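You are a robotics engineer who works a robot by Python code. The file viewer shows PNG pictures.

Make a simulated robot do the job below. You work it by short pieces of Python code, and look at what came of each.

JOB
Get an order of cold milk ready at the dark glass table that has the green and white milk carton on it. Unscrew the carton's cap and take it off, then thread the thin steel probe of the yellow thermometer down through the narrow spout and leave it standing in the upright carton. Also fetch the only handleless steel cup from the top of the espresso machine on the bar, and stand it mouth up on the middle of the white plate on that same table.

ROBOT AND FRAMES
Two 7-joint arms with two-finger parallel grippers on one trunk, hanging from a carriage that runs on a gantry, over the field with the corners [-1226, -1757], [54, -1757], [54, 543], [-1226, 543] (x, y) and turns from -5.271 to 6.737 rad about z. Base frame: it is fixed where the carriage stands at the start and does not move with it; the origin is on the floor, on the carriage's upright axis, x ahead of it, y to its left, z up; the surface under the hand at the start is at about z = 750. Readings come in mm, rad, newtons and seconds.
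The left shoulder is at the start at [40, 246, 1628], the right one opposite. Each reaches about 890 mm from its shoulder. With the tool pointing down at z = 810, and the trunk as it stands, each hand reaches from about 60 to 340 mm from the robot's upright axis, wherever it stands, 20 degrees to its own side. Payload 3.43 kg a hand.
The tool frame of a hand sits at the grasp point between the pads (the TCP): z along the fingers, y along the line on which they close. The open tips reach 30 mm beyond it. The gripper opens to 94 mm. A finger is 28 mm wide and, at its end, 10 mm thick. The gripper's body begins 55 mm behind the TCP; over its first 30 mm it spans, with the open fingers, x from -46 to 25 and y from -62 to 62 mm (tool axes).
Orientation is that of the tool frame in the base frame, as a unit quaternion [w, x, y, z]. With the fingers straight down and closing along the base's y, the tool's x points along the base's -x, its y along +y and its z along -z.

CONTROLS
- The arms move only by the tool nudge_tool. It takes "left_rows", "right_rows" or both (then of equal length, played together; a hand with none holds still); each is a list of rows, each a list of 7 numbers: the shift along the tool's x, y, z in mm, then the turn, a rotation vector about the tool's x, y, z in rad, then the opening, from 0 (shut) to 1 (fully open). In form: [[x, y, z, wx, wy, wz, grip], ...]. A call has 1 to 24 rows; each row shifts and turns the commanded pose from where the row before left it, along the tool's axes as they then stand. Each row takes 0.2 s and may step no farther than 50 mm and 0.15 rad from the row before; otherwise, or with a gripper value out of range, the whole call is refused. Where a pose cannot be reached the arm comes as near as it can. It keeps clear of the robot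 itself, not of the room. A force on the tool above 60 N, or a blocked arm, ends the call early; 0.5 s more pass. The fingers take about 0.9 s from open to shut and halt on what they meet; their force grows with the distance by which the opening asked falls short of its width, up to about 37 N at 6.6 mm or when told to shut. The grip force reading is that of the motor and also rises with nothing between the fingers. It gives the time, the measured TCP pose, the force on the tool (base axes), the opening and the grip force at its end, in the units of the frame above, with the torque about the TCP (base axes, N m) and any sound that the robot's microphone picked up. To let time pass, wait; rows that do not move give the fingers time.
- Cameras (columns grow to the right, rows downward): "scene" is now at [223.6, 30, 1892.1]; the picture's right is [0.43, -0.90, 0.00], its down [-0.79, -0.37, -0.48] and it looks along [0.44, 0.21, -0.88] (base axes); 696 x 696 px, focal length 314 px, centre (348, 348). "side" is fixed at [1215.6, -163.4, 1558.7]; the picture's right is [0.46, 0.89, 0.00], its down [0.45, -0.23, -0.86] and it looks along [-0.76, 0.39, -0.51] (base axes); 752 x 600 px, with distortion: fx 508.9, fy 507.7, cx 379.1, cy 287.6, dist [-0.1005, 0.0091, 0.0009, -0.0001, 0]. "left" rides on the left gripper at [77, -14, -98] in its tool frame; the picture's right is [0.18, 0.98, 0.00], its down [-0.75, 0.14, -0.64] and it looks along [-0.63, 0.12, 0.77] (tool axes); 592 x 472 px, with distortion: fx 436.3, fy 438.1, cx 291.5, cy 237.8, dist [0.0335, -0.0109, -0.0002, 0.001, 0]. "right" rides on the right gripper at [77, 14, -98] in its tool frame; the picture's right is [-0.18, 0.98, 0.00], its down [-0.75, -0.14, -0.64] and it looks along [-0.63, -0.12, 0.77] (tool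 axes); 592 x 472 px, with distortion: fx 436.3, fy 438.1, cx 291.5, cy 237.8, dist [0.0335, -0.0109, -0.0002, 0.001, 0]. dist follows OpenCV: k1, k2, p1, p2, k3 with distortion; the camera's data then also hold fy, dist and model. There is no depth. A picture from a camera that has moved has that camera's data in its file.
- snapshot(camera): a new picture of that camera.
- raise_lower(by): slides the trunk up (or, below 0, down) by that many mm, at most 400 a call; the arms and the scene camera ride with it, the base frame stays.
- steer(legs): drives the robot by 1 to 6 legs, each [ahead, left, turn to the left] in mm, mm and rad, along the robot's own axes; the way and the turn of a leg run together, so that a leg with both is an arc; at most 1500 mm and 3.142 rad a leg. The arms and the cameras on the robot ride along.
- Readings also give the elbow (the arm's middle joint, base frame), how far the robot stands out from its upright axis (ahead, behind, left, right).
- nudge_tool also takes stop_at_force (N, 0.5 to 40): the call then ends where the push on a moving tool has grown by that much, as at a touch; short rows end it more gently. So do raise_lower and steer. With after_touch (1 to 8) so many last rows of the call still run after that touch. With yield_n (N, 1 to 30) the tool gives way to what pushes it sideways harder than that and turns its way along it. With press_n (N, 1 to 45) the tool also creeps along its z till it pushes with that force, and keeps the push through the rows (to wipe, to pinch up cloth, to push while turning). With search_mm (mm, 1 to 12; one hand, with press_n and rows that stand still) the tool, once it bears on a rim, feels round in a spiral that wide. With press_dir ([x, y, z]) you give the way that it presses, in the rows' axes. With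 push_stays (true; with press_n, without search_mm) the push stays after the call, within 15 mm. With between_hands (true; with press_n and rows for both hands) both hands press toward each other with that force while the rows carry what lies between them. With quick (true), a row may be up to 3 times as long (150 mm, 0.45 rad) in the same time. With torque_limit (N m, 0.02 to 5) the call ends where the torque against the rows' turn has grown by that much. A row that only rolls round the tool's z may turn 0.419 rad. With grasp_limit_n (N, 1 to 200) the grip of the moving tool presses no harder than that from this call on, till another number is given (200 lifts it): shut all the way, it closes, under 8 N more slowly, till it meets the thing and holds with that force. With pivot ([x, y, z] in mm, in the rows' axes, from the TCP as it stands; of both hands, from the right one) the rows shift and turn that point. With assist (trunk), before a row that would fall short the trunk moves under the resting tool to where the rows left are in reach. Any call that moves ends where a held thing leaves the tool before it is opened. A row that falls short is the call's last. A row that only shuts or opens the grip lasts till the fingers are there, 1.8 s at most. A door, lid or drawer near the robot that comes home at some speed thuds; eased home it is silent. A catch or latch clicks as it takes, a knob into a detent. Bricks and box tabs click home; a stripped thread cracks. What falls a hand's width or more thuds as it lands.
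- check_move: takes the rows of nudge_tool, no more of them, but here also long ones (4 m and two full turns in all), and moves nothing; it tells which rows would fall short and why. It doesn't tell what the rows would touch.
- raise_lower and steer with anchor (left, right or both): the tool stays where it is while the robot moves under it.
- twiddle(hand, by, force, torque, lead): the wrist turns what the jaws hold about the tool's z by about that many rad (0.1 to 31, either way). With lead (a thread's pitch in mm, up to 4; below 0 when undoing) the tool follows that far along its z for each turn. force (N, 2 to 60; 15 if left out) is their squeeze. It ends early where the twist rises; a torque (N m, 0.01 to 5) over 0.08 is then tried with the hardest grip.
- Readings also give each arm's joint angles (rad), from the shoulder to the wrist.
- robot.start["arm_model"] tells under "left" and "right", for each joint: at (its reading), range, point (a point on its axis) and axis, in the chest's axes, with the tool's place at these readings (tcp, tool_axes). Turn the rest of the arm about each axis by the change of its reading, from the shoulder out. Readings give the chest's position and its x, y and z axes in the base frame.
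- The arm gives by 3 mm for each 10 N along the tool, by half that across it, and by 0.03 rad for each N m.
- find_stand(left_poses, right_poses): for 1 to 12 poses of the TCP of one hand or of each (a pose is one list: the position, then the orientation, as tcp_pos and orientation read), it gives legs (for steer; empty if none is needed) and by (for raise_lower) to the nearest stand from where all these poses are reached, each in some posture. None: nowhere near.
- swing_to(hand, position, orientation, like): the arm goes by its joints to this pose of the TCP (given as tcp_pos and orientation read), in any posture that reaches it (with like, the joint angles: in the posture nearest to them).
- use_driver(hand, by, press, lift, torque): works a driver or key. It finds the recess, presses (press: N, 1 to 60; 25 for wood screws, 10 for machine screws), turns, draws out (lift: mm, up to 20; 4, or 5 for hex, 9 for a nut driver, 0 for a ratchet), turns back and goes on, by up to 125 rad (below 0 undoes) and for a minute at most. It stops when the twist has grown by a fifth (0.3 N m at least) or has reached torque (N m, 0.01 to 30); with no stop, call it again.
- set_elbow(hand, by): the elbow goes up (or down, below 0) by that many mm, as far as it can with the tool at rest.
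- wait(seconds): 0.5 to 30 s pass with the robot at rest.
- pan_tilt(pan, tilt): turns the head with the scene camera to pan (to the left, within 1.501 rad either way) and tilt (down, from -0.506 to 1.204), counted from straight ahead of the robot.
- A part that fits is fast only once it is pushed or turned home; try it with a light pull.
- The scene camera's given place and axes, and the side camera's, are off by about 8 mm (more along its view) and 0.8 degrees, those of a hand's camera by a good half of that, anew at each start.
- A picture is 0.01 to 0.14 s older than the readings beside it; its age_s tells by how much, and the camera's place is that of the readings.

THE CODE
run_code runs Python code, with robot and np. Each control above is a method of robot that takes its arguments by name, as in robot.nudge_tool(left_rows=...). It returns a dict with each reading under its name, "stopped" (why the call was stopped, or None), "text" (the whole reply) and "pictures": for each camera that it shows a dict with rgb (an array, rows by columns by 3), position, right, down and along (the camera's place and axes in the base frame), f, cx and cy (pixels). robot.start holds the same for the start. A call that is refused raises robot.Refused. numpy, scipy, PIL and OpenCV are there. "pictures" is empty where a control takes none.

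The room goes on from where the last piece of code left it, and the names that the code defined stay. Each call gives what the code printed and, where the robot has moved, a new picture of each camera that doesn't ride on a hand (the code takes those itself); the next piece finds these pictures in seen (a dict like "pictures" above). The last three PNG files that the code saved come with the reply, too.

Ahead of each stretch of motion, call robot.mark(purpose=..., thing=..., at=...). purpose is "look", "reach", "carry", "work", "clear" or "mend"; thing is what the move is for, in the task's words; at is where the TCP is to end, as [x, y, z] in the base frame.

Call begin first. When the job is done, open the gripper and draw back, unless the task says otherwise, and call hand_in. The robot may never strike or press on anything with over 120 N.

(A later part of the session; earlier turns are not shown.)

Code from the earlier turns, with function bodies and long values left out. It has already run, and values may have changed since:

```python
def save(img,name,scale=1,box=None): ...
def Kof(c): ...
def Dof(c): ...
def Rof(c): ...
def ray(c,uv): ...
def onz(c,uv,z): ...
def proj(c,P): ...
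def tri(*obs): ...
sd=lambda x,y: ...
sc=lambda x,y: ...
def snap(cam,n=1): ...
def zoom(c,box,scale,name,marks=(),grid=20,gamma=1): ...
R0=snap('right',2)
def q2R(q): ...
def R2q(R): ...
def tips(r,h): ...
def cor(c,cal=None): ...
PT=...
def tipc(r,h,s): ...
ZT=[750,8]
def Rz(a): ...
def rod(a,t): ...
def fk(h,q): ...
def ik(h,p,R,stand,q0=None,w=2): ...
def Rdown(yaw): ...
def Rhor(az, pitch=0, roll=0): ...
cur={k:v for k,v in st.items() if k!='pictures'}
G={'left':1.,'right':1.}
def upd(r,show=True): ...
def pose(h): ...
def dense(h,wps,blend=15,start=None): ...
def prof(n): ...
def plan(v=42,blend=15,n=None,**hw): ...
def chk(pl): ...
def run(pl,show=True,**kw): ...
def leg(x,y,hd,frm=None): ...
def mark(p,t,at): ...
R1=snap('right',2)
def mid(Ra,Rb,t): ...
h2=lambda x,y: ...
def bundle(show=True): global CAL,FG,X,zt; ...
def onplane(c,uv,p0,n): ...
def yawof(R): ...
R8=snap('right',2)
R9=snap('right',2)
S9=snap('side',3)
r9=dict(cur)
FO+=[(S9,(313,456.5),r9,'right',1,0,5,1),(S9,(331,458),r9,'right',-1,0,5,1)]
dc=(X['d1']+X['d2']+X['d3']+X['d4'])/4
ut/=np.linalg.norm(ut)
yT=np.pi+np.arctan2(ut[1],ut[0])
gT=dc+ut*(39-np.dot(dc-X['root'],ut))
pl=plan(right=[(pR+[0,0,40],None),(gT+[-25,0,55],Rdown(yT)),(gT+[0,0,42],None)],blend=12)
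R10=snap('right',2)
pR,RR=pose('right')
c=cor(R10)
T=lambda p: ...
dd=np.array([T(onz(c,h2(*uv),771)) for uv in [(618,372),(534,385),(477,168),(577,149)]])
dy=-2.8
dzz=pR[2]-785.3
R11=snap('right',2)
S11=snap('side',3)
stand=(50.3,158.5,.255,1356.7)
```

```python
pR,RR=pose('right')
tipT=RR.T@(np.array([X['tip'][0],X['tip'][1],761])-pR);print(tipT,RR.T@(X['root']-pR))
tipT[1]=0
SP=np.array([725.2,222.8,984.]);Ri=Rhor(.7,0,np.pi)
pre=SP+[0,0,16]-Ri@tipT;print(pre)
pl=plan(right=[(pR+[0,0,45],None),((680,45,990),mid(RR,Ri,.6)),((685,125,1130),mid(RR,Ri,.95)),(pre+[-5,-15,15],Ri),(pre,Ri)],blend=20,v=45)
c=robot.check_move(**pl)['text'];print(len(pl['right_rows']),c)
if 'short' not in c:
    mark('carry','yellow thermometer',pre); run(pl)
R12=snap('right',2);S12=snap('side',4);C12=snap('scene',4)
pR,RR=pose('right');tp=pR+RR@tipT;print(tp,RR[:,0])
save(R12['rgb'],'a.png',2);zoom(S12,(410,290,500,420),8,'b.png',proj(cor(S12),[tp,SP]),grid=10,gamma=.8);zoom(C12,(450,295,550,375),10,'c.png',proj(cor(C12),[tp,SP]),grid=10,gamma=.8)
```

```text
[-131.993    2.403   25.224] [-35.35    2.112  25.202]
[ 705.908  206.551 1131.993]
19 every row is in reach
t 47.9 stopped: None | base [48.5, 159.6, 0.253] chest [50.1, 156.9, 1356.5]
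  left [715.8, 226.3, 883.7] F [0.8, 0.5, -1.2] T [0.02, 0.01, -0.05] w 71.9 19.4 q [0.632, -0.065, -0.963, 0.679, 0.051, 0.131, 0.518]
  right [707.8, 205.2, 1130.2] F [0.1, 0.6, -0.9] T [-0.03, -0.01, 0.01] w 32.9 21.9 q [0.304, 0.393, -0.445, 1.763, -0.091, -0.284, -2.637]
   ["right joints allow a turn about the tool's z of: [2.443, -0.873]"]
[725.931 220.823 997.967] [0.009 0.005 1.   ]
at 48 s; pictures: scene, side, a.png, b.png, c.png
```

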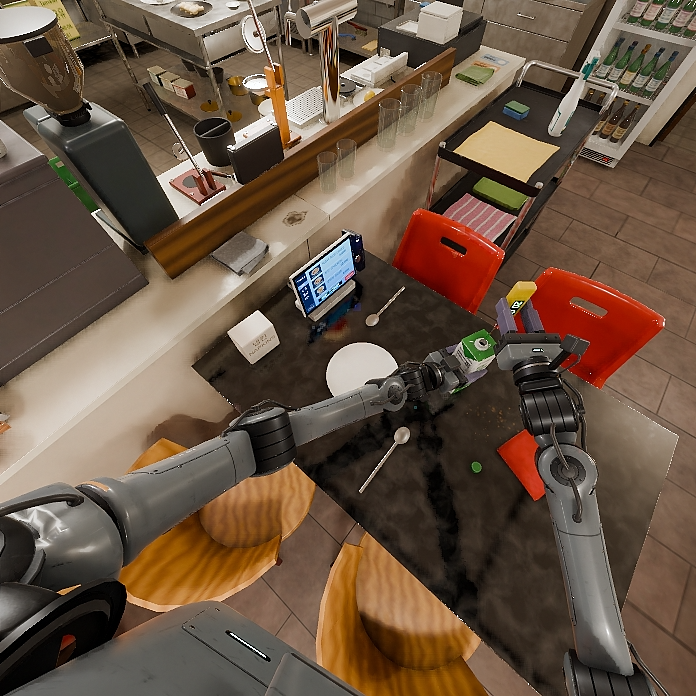

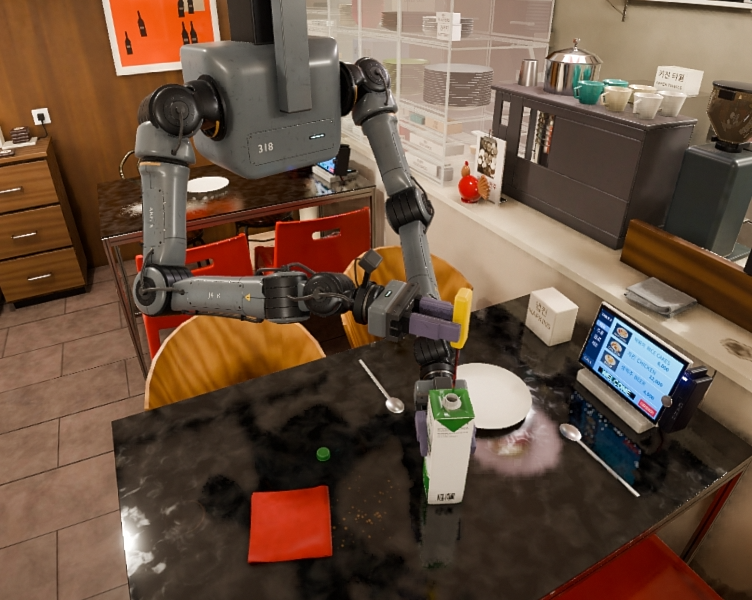

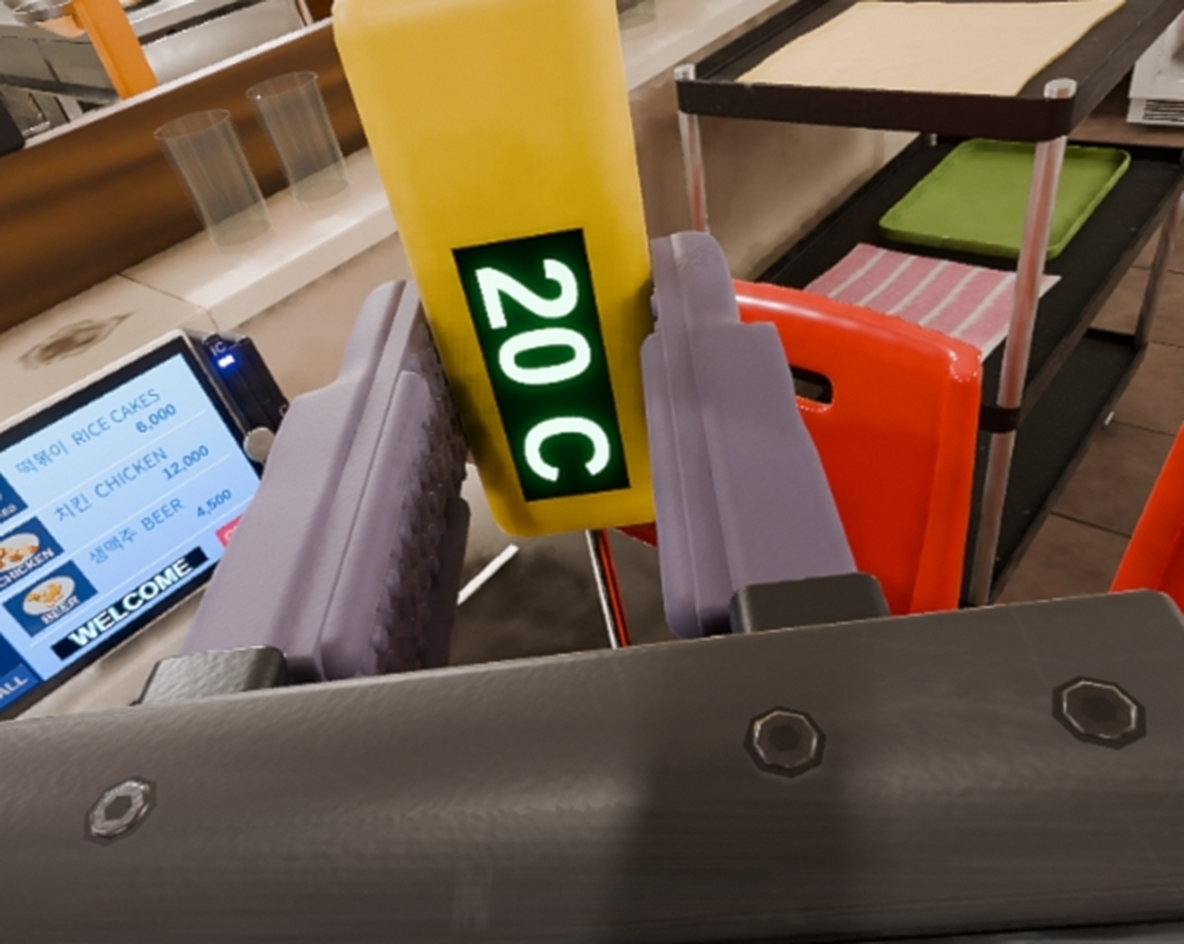

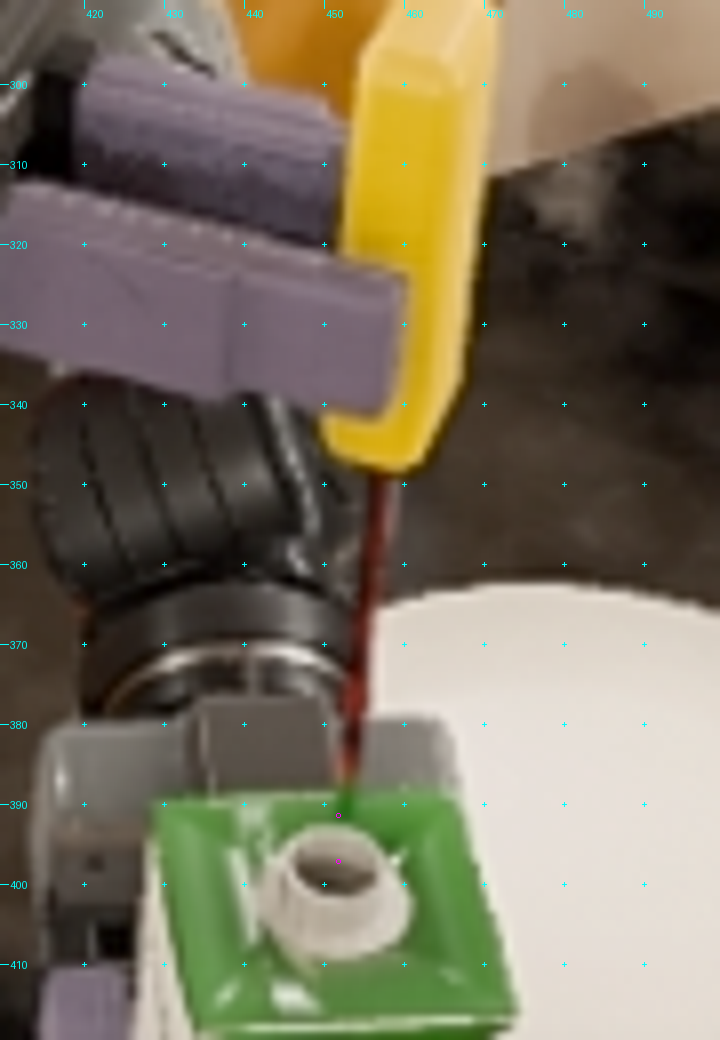

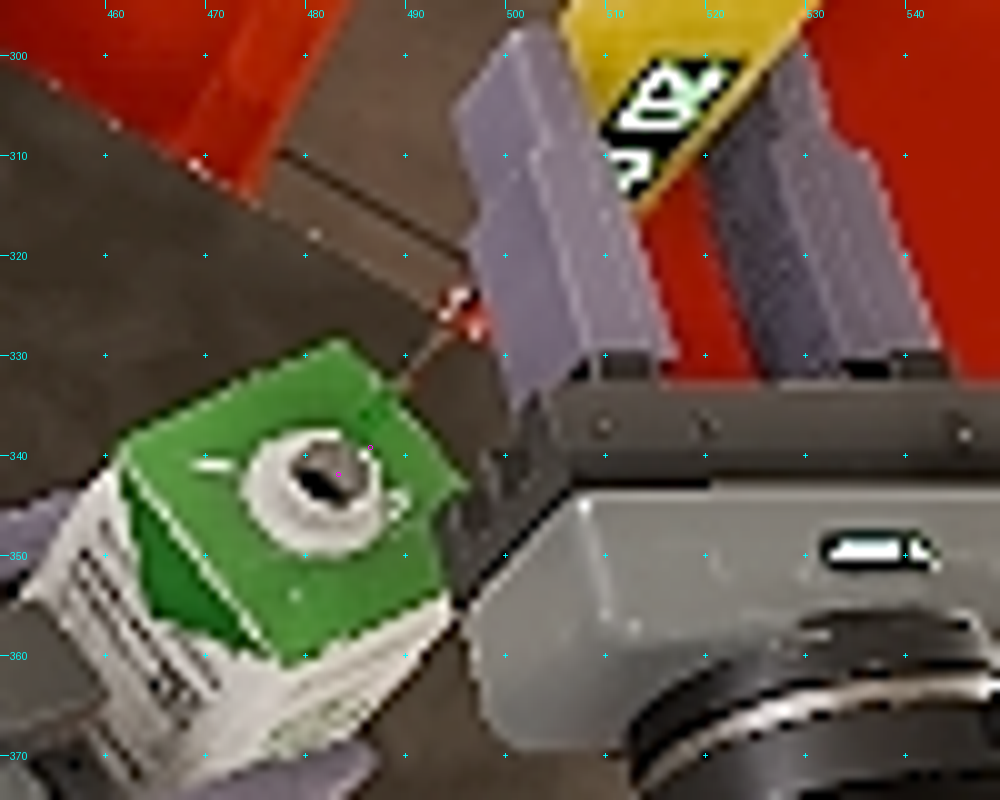

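```python
a=tri((cor(S12),(452.8,391.4)),(cor(C12),(486.1,337.3)));b=tri((cor(S12),(451.4,396.7)),(cor(C12),(482.4,341.7)))
print(a,b,a[0]-b[0])
dif=np.clip(128+3*(S12['rgb'].astype(float)-S11['rgb']),0,255)
zoom(dif,(435,375,470,410),20,'a.png',[(452.8,391.4)],grid=5)
```

```text
(array([728.047, 222.88 , 999.241]), [1.4, 1.4]) (array([724.026, 223.871, 983.855]), [1.0, 1.0]) [ 4.021 -0.991 15.386]
at 48 s; pictures: a.png
```

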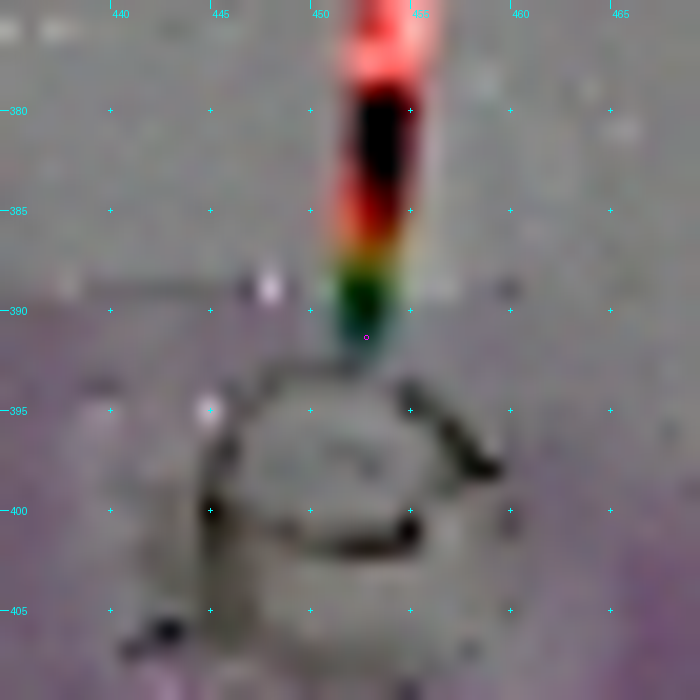

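```python
pR,RR=pose('right')
t1=pR+[-3.2,1.1,-10];t2=t1.copy();t2[2]=1036
pl=plan(right=[(t1,Ri),(t2,Ri)],blend=2,v=6.5);print(len(pl['right_rows']))
c=robot.check_move(**pl)['text'];print(c)
if 'short' not in c:
    mark('work','thin steel probe of the yellow thermometer',t2-[0,0,20]); run(pl,stop_at_force=3.5)
R13=snap('right',2);S13=snap('side',3);C13=snap('scene',3)
pR,RR=pose('right');print(RR)
save(R13['rgb'],'a.png',2);zoom(S13,(410,320,500,440),8,'b.png',grid=10,gamma=.8)
```

```text
17
every row is in reach
t 52.3 stopped: None | base [48.5, 159.6, 0.253] chest [50.1, 157.0, 1356.5]
  left [715.8, 226.3, 883.7] F [-0.3, -0.4, 0.3] T [0.02, -0.02, 0.0] w 71.9 19.1 q [0.632, -0.065, -0.963, 0.679, 0.051, 0.131, 0.518]
  right [705.5, 209.0, 1037.2] F [-0.3, 0.7, -0.8] T [-0.02, 0.01, -0.03] w 32.9 20.9 q [0.253, 0.356, -0.515, 1.55, 0.012, -0.035, -2.719]
   ["right joints allow a turn about the tool's z of: [2.618, -1.396]"]
[[-0.009  0.645  0.764]
 [-0.    -0.764  0.645]
 [ 1.     0.006  0.007]]
at 52 s; pictures: scene, side, a.png, b.png
```

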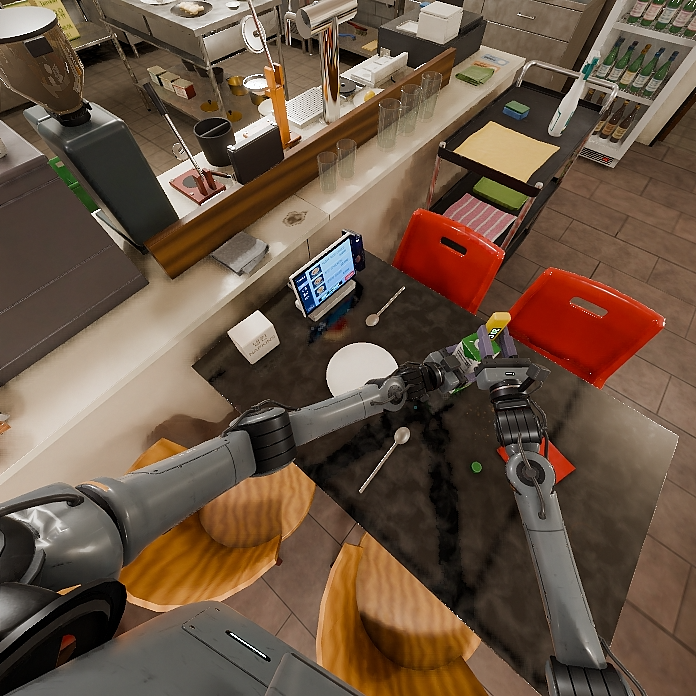

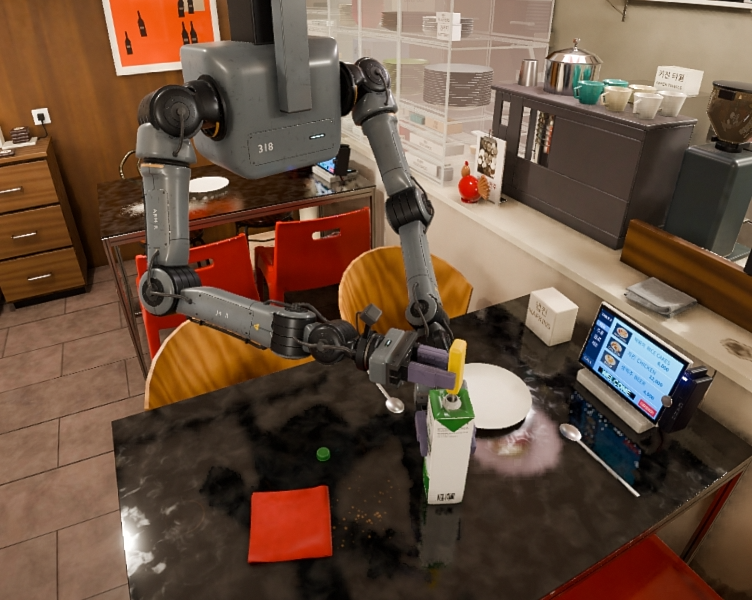

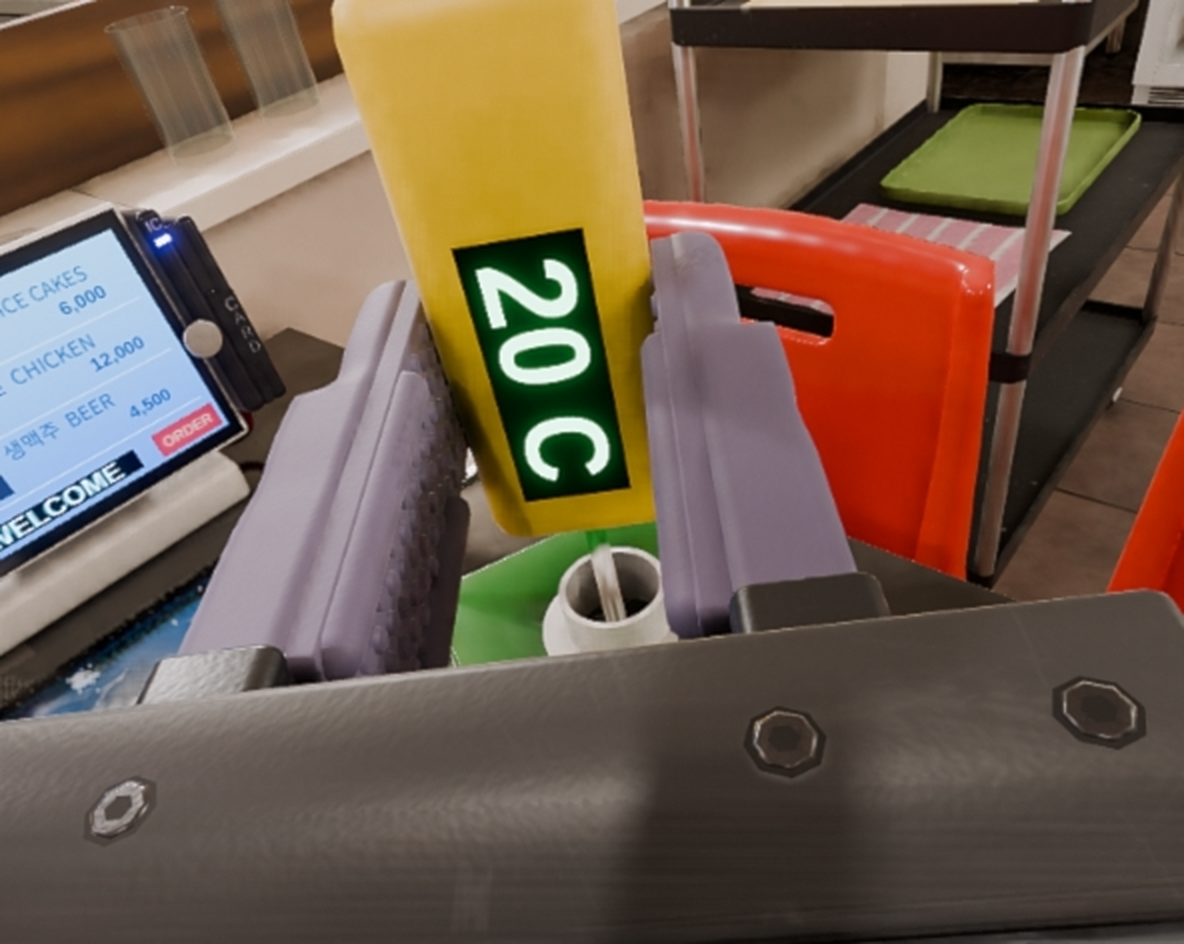

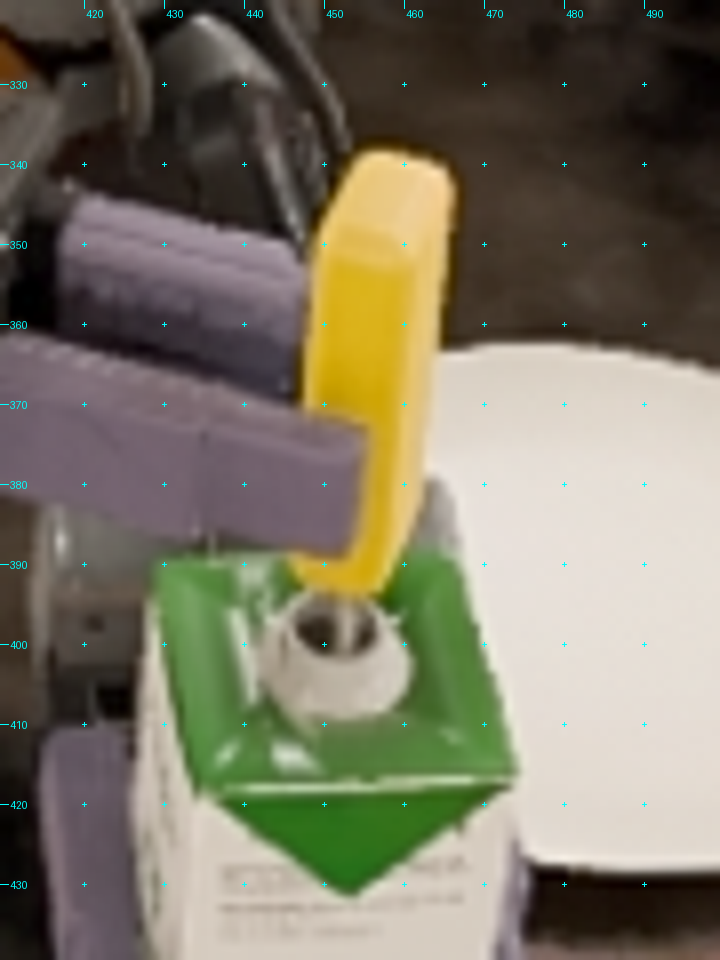

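```python
rows=[[-4,.7,-1.1,0,0,0,0],[-4,.7,-1.1,0,0,0,0],[-4,0,0,0,0,0,0],[-3,0,0,0,0,0,0]]+[[-1.5,0,0,0,0,0,0]]*8
c=robot.check_move(right_rows=rows)['text'];print(c)
if 'short' not in c: upd(robot.nudge_tool(right_rows=rows,stop_at_force=2.5))
R14=snap('right',2);S14=snap('side',3);C14=snap('scene',3)
pR,RR=pose('right');print(RR)
save(R14['rgb'],'a.png',2);zoom(S14,(410,320,500,440),8,'b.png',grid=10,gamma=.8)
```

```text
every row is in reach
t 54.8 stopped: stopped in row 10 (right hand): the force on the tool changed by as much as was asked; the commanded pose now lies on the row's line, as far along as the tool got | base [48.5, 159.6, 0.253] chest [50.1, 157.0, 1356.3]
  left [715.8, 226.3, 883.7] F [-0.2, 1.7, -0.3] T [0.01, -0.01, 0.05] w 71.9 19.0 q [0.632, -0.065, -0.963, 0.682, 0.051, 0.129, 0.518]
  right [705.3, 205.8, 1017.1] F [0.6, 0.2, 0.6] T [0.01, 0.04, -0.03] w 32.9 21.5 q [0.243, 0.339, -0.508, 1.499, 0.01, 0.017, -2.737]
   ["right joints allow a turn about the tool's z of: [2.618, -1.396]", "stopped in row 10 (right hand): the force on the tool changed by as much as was asked; the commanded pose now lies on the row's line, as far along as the tool got"]
[[-0.01   0.643  0.766]
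 [-0.001 -0.766  0.643]
 [ 1.     0.006  0.008]]
at 55 s; pictures: scene, side, a.png, b.png
```

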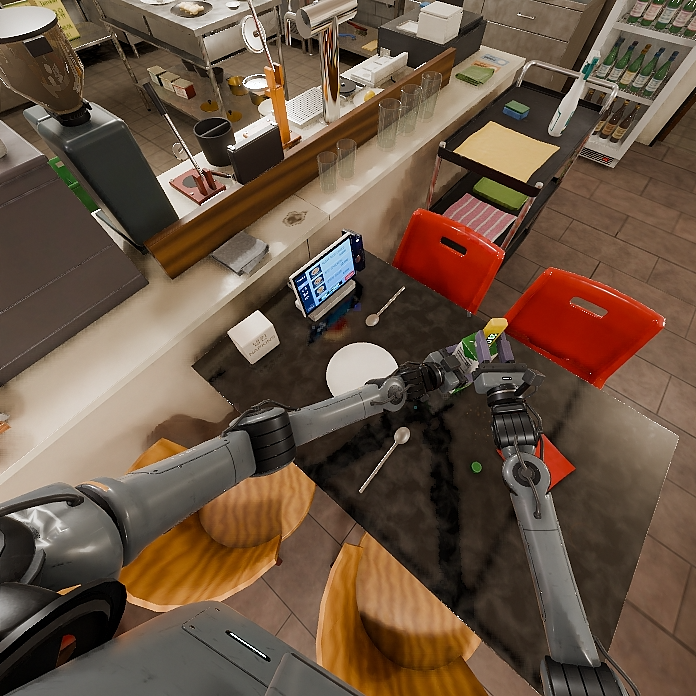

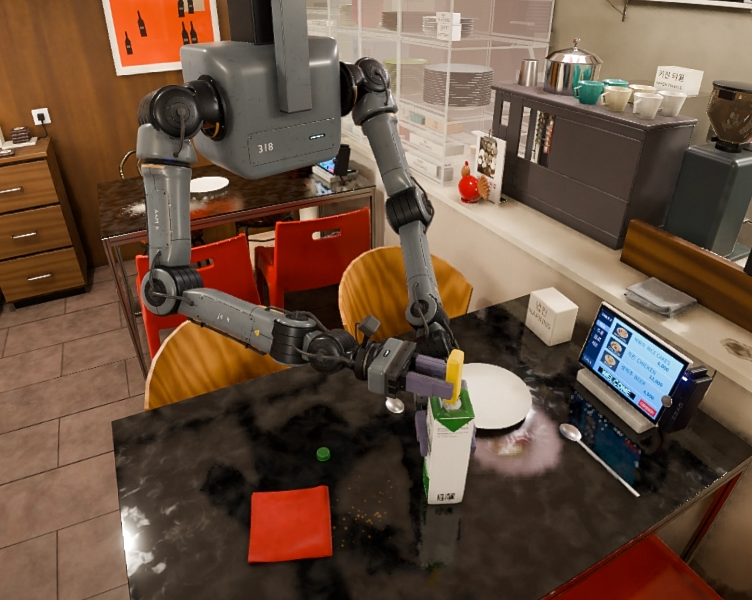

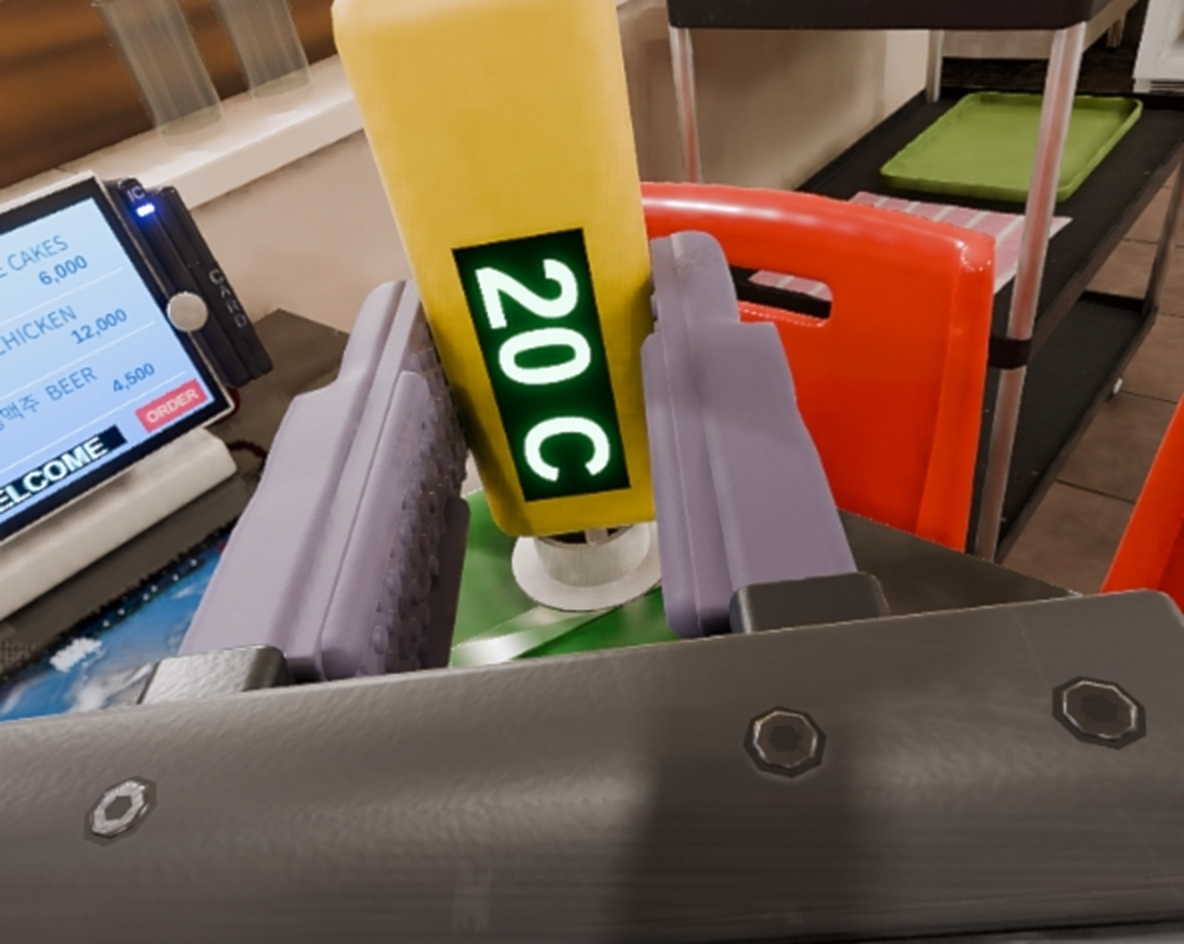

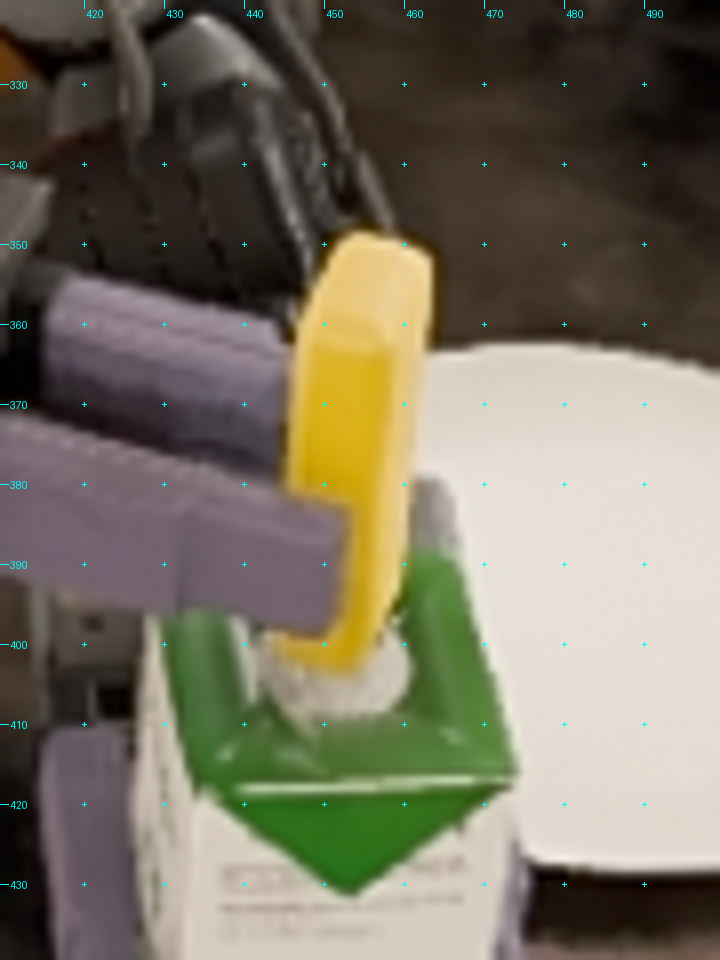

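```python
mark('clear','yellow thermometer',pose('right')[0])
Z=[0,0,0,0,0,0]
upd(robot.nudge_tool(left_rows=[Z+[1.],Z+[1.],Z+[1.]],right_rows=[Z+[0],Z+[.42],Z+[.75]]));G.update(left=1.,right=.75)
R15=snap('right',2);S15=snap('side',3);C15=snap('scene',3)
save(R15['rgb'],'a.png',1.5)
mark('look','handleless steel cup',pose('left')[0])
upd(robot.pan_tilt(pan=1.45,tilt=.5))
C16=snap('scene',4)
```

```text
t 56.7 stopped: None | base [48.5, 159.6, 0.253] chest [50.1, 156.9, 1356.3]
  left [715.8, 226.3, 883.7] F [-0.2, 0.1, 0.9] T [0.01, 0.03, -0.02] w 93.6 0.0 q [0.632, -0.065, -0.963, 0.681, 0.051, 0.129, 0.518]
  right [705.1, 206.0, 1017.1] F [-0.4, 0.3, 0.2] T [0.02, -0.01, 0.01] w 70.1 0.1 q [0.241, 0.34, -0.508, 1.503, 0.01, 0.017, -2.737]
   ['left_mean force: [-0.04, -0.03, -0.19]', 'right_mean force: [0.05, 0.15, -0.01]', "left joints allow a turn about the tool's z of: [5.061, -1.745]", "right joints allow a turn about the tool's z of: [2.618, -1.396]"]
t 58.4 stopped: None | base [48.5, 159.6, 0.253] chest [50.1, 156.9, 1356.3]
  left [715.8, 226.3, 883.7] F [-0.1, 0.5, -0.2] T [-0.02, 0.03, 0.02] w 93.6 0.1 q [0.632, -0.065, -0.963, 0.681, 0.051, 0.129, 0.518]
  right [705.1, 206.0, 1017.1] F [-0.3, 0.1, -0.8] T [0.02, 0.0, 0.01] w 70.1 0.1 q [0.241, 0.34, -0.508, 1.503, 0.01, 0.017, -2.737]
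   []
at 58 s; pictures: scene, side, a.png
```

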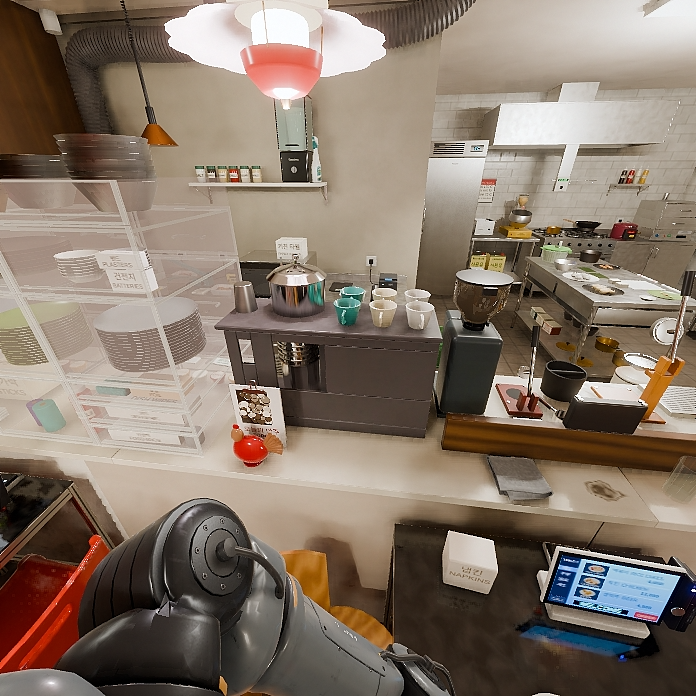

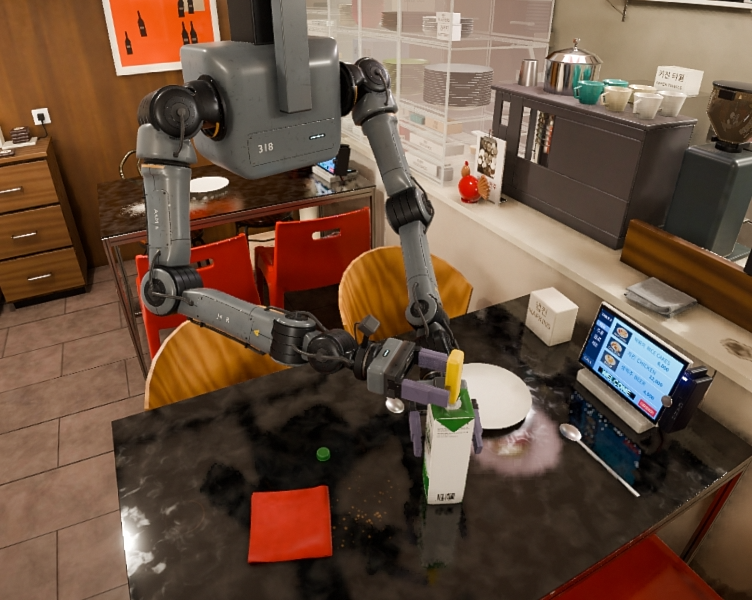

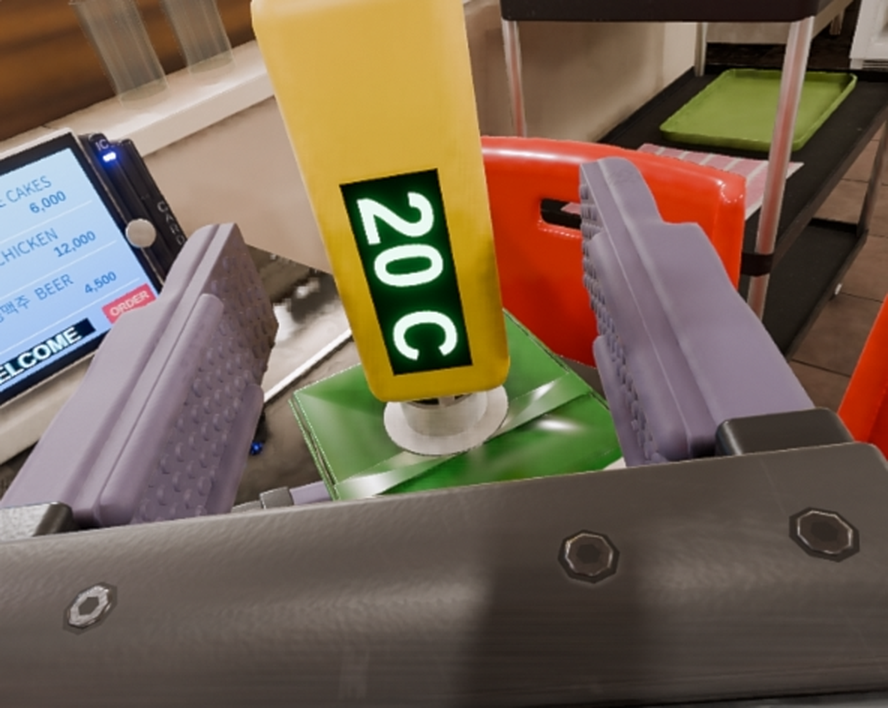

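```python
zoom(C16,(170,230,350,380),6,'a.png',grid=10,gamma=.8);zoom(S15,(480,30,610,130),8,'b.png',grid=10,gamma=.8);zoom(C16,(100,180,470,500),3,'c.png',gamma=.9)
print(C16['position'])
```

```text
[ 191.3  296.8 1670.1]
at 58 s; pictures: a.png, b.png, c.png
```

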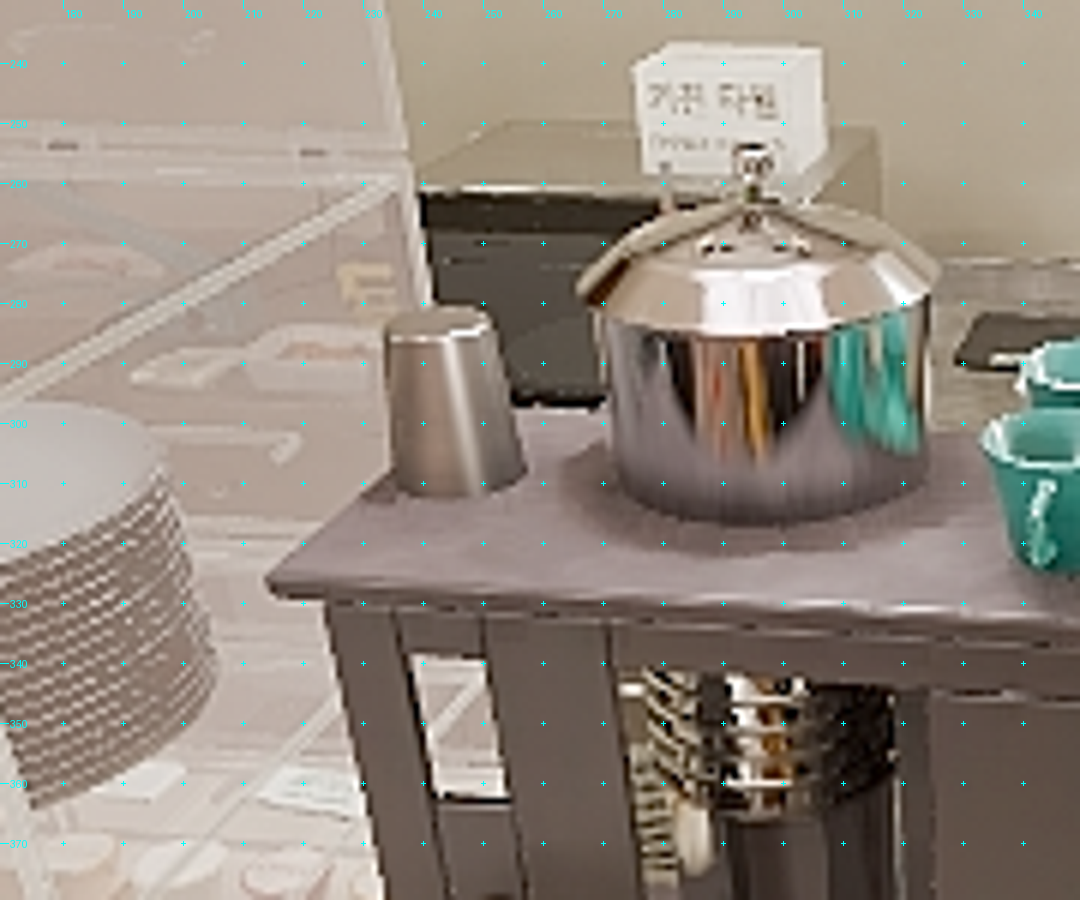

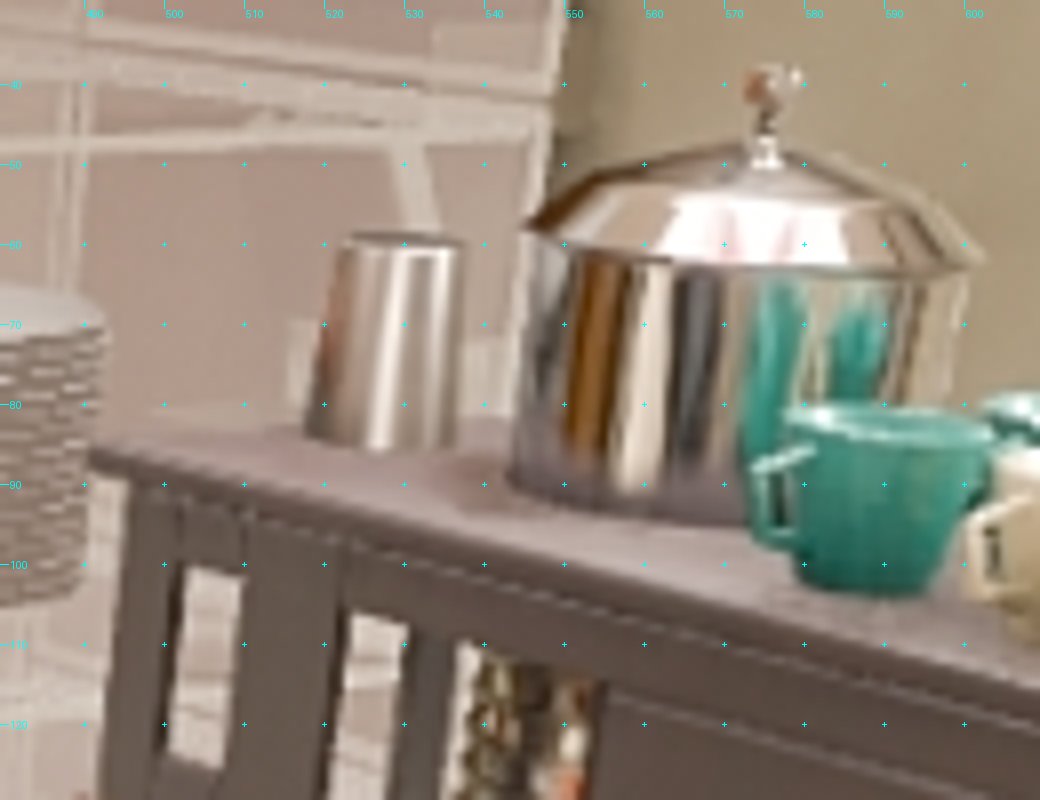

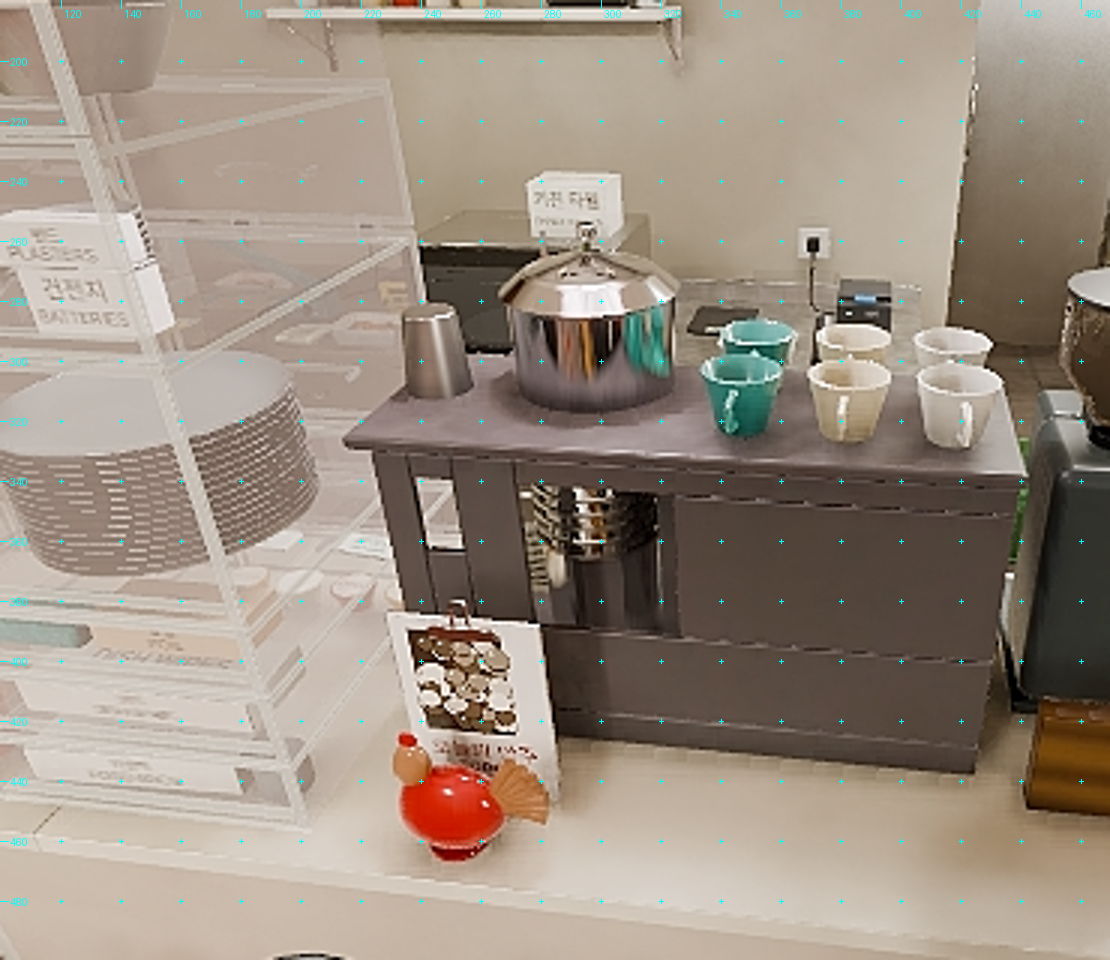

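```python
s,c=cor(S15),cor(C16)
F={}
for n,a,b in [('cuptop',(529.7,59.8),(242.6,283.2)),('cupbot',(527,83.5),(245.8,307.8)),('knob',(576,40.3),(294.7,256)),('cornerL',(490.5,85.8),(213.7,326)),('cornerR',(645.5,126.5),(441.5,338.8)),('baseR',(616,249),(424,436.5)),('stain',(737,349),(604,491)),('bird',(469,186),(250,448.5)),('shelfBackTop',(555,0),(228,205))]:
    F[n],e=tri((s,a),(c,b));print(n,F[n].round(1),e)
zm=F['cornerL'][2]
print('cup rim L/R',onz(c,(234.5,308.5),zm),onz(c,(257.2,307),zm),'front',onz(c,(244,312.3),zm))
print('cup top L/R',onz(c,(233.6,284),F['cuptop'][2]),onz(c,(251.3,282.5),F['cuptop'][2]))
print('dome base L/R/front',onz(c,(272,307),zm),onz(c,(324,306),zm),onz(c,(297,316.7),zm))
print('left edge',onz(c,(234.5,308.5),zm),'back edge',onz(c,(262,297.5),zm))
zb=F['stain'][2]
print('shelf front bottom corner',onz(c,(202,455),zb),onz(c,(228,411),zb),'sign',onz(c,(286,447),zb),'bar edge',onz(c,(300,481),zb))
print('lid edge',onplane(c,(265.5,278),F['knob'],[0,1,0]),onplane(c,(326.5,275),F['knob'],[0,1,0]))
print('sign top',onplane(c,(252,380),onz(c,(286,447),zb),[0,1,0]))
print('shelf top',onplane(c,(116,180),onz(c,(202,455),zb),[0,1,0]),onplane(c,(228,205),onz(c,(202,455),zb),[1,0,0]))
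print('lamp ray',ray(c,(286,108)),ray(c,(165,30)),ray(c,(385,40)))
```

```text
cuptop [-270.2 1216.5 1352.5] [0.3, 0.3]
cupbot [-276.1 1221.7 1266.8] [0.8, 0.8]
knob [-103.3 1258.  1433.4] [0.1, 0.1]
cornerL [-321.4 1088.1 1259.4] [0.1, 0.1]
cornerR [ 347.2 1088.9 1258.6] [0.4, 0.4]
baseR [ 342.9 1093.6  885.8] [1.3, 1.3]
stain [822.8 945.4 885.5] [0.6, 0.6]
bird [-189.6  924.   939. ] [2.4, 2.4]
shelfBackTop [-367.5 1401.1 1559.1] [5.1, 5.1]
cup rim L/R [-319.808 1226.381 1259.412] [-248.343 1248.647 1259.412] front [-274.135 1199.086 1259.412]
cup top L/R [-295.617 1206.122 1352.459] [-245.635 1227.544 1352.459]
dome base L/R/front [-197.933 1254.833 1259.412] [ -22.952 1285.444 1259.412] [ -90.78  1185.743 1259.412]
left edge [-319.808 1226.381 1259.412] back edge [-265.817 1339.287 1259.412]
shelf front bottom corner [-357.971  922.662  885.503] [-372.252 1130.624  885.503] sign [-104.686  988.331  885.503] bar edge [-26.031 869.334 885.503]
lid edge [-208.426 1257.985 1359.363] [  -4.48  1257.985 1376.497]
sign top [-178.358  988.331 1143.974]
shelf top [-347.14   922.662 1651.191] [-357.971 1384.823 1565.606]
lamp ray (array([ 192.523,  292.248, 1666.768]), array([-0.281,  0.95 ,  0.135])) (array([ 192.523,  292.248, 1666.768]), array([-0.491,  0.834,  0.253])) (array([ 192.523,  292.248, 1666.768]), array([-0.042,  0.966,  0.256]))
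at 58 s; pictures: none, as the robot has not moved
```

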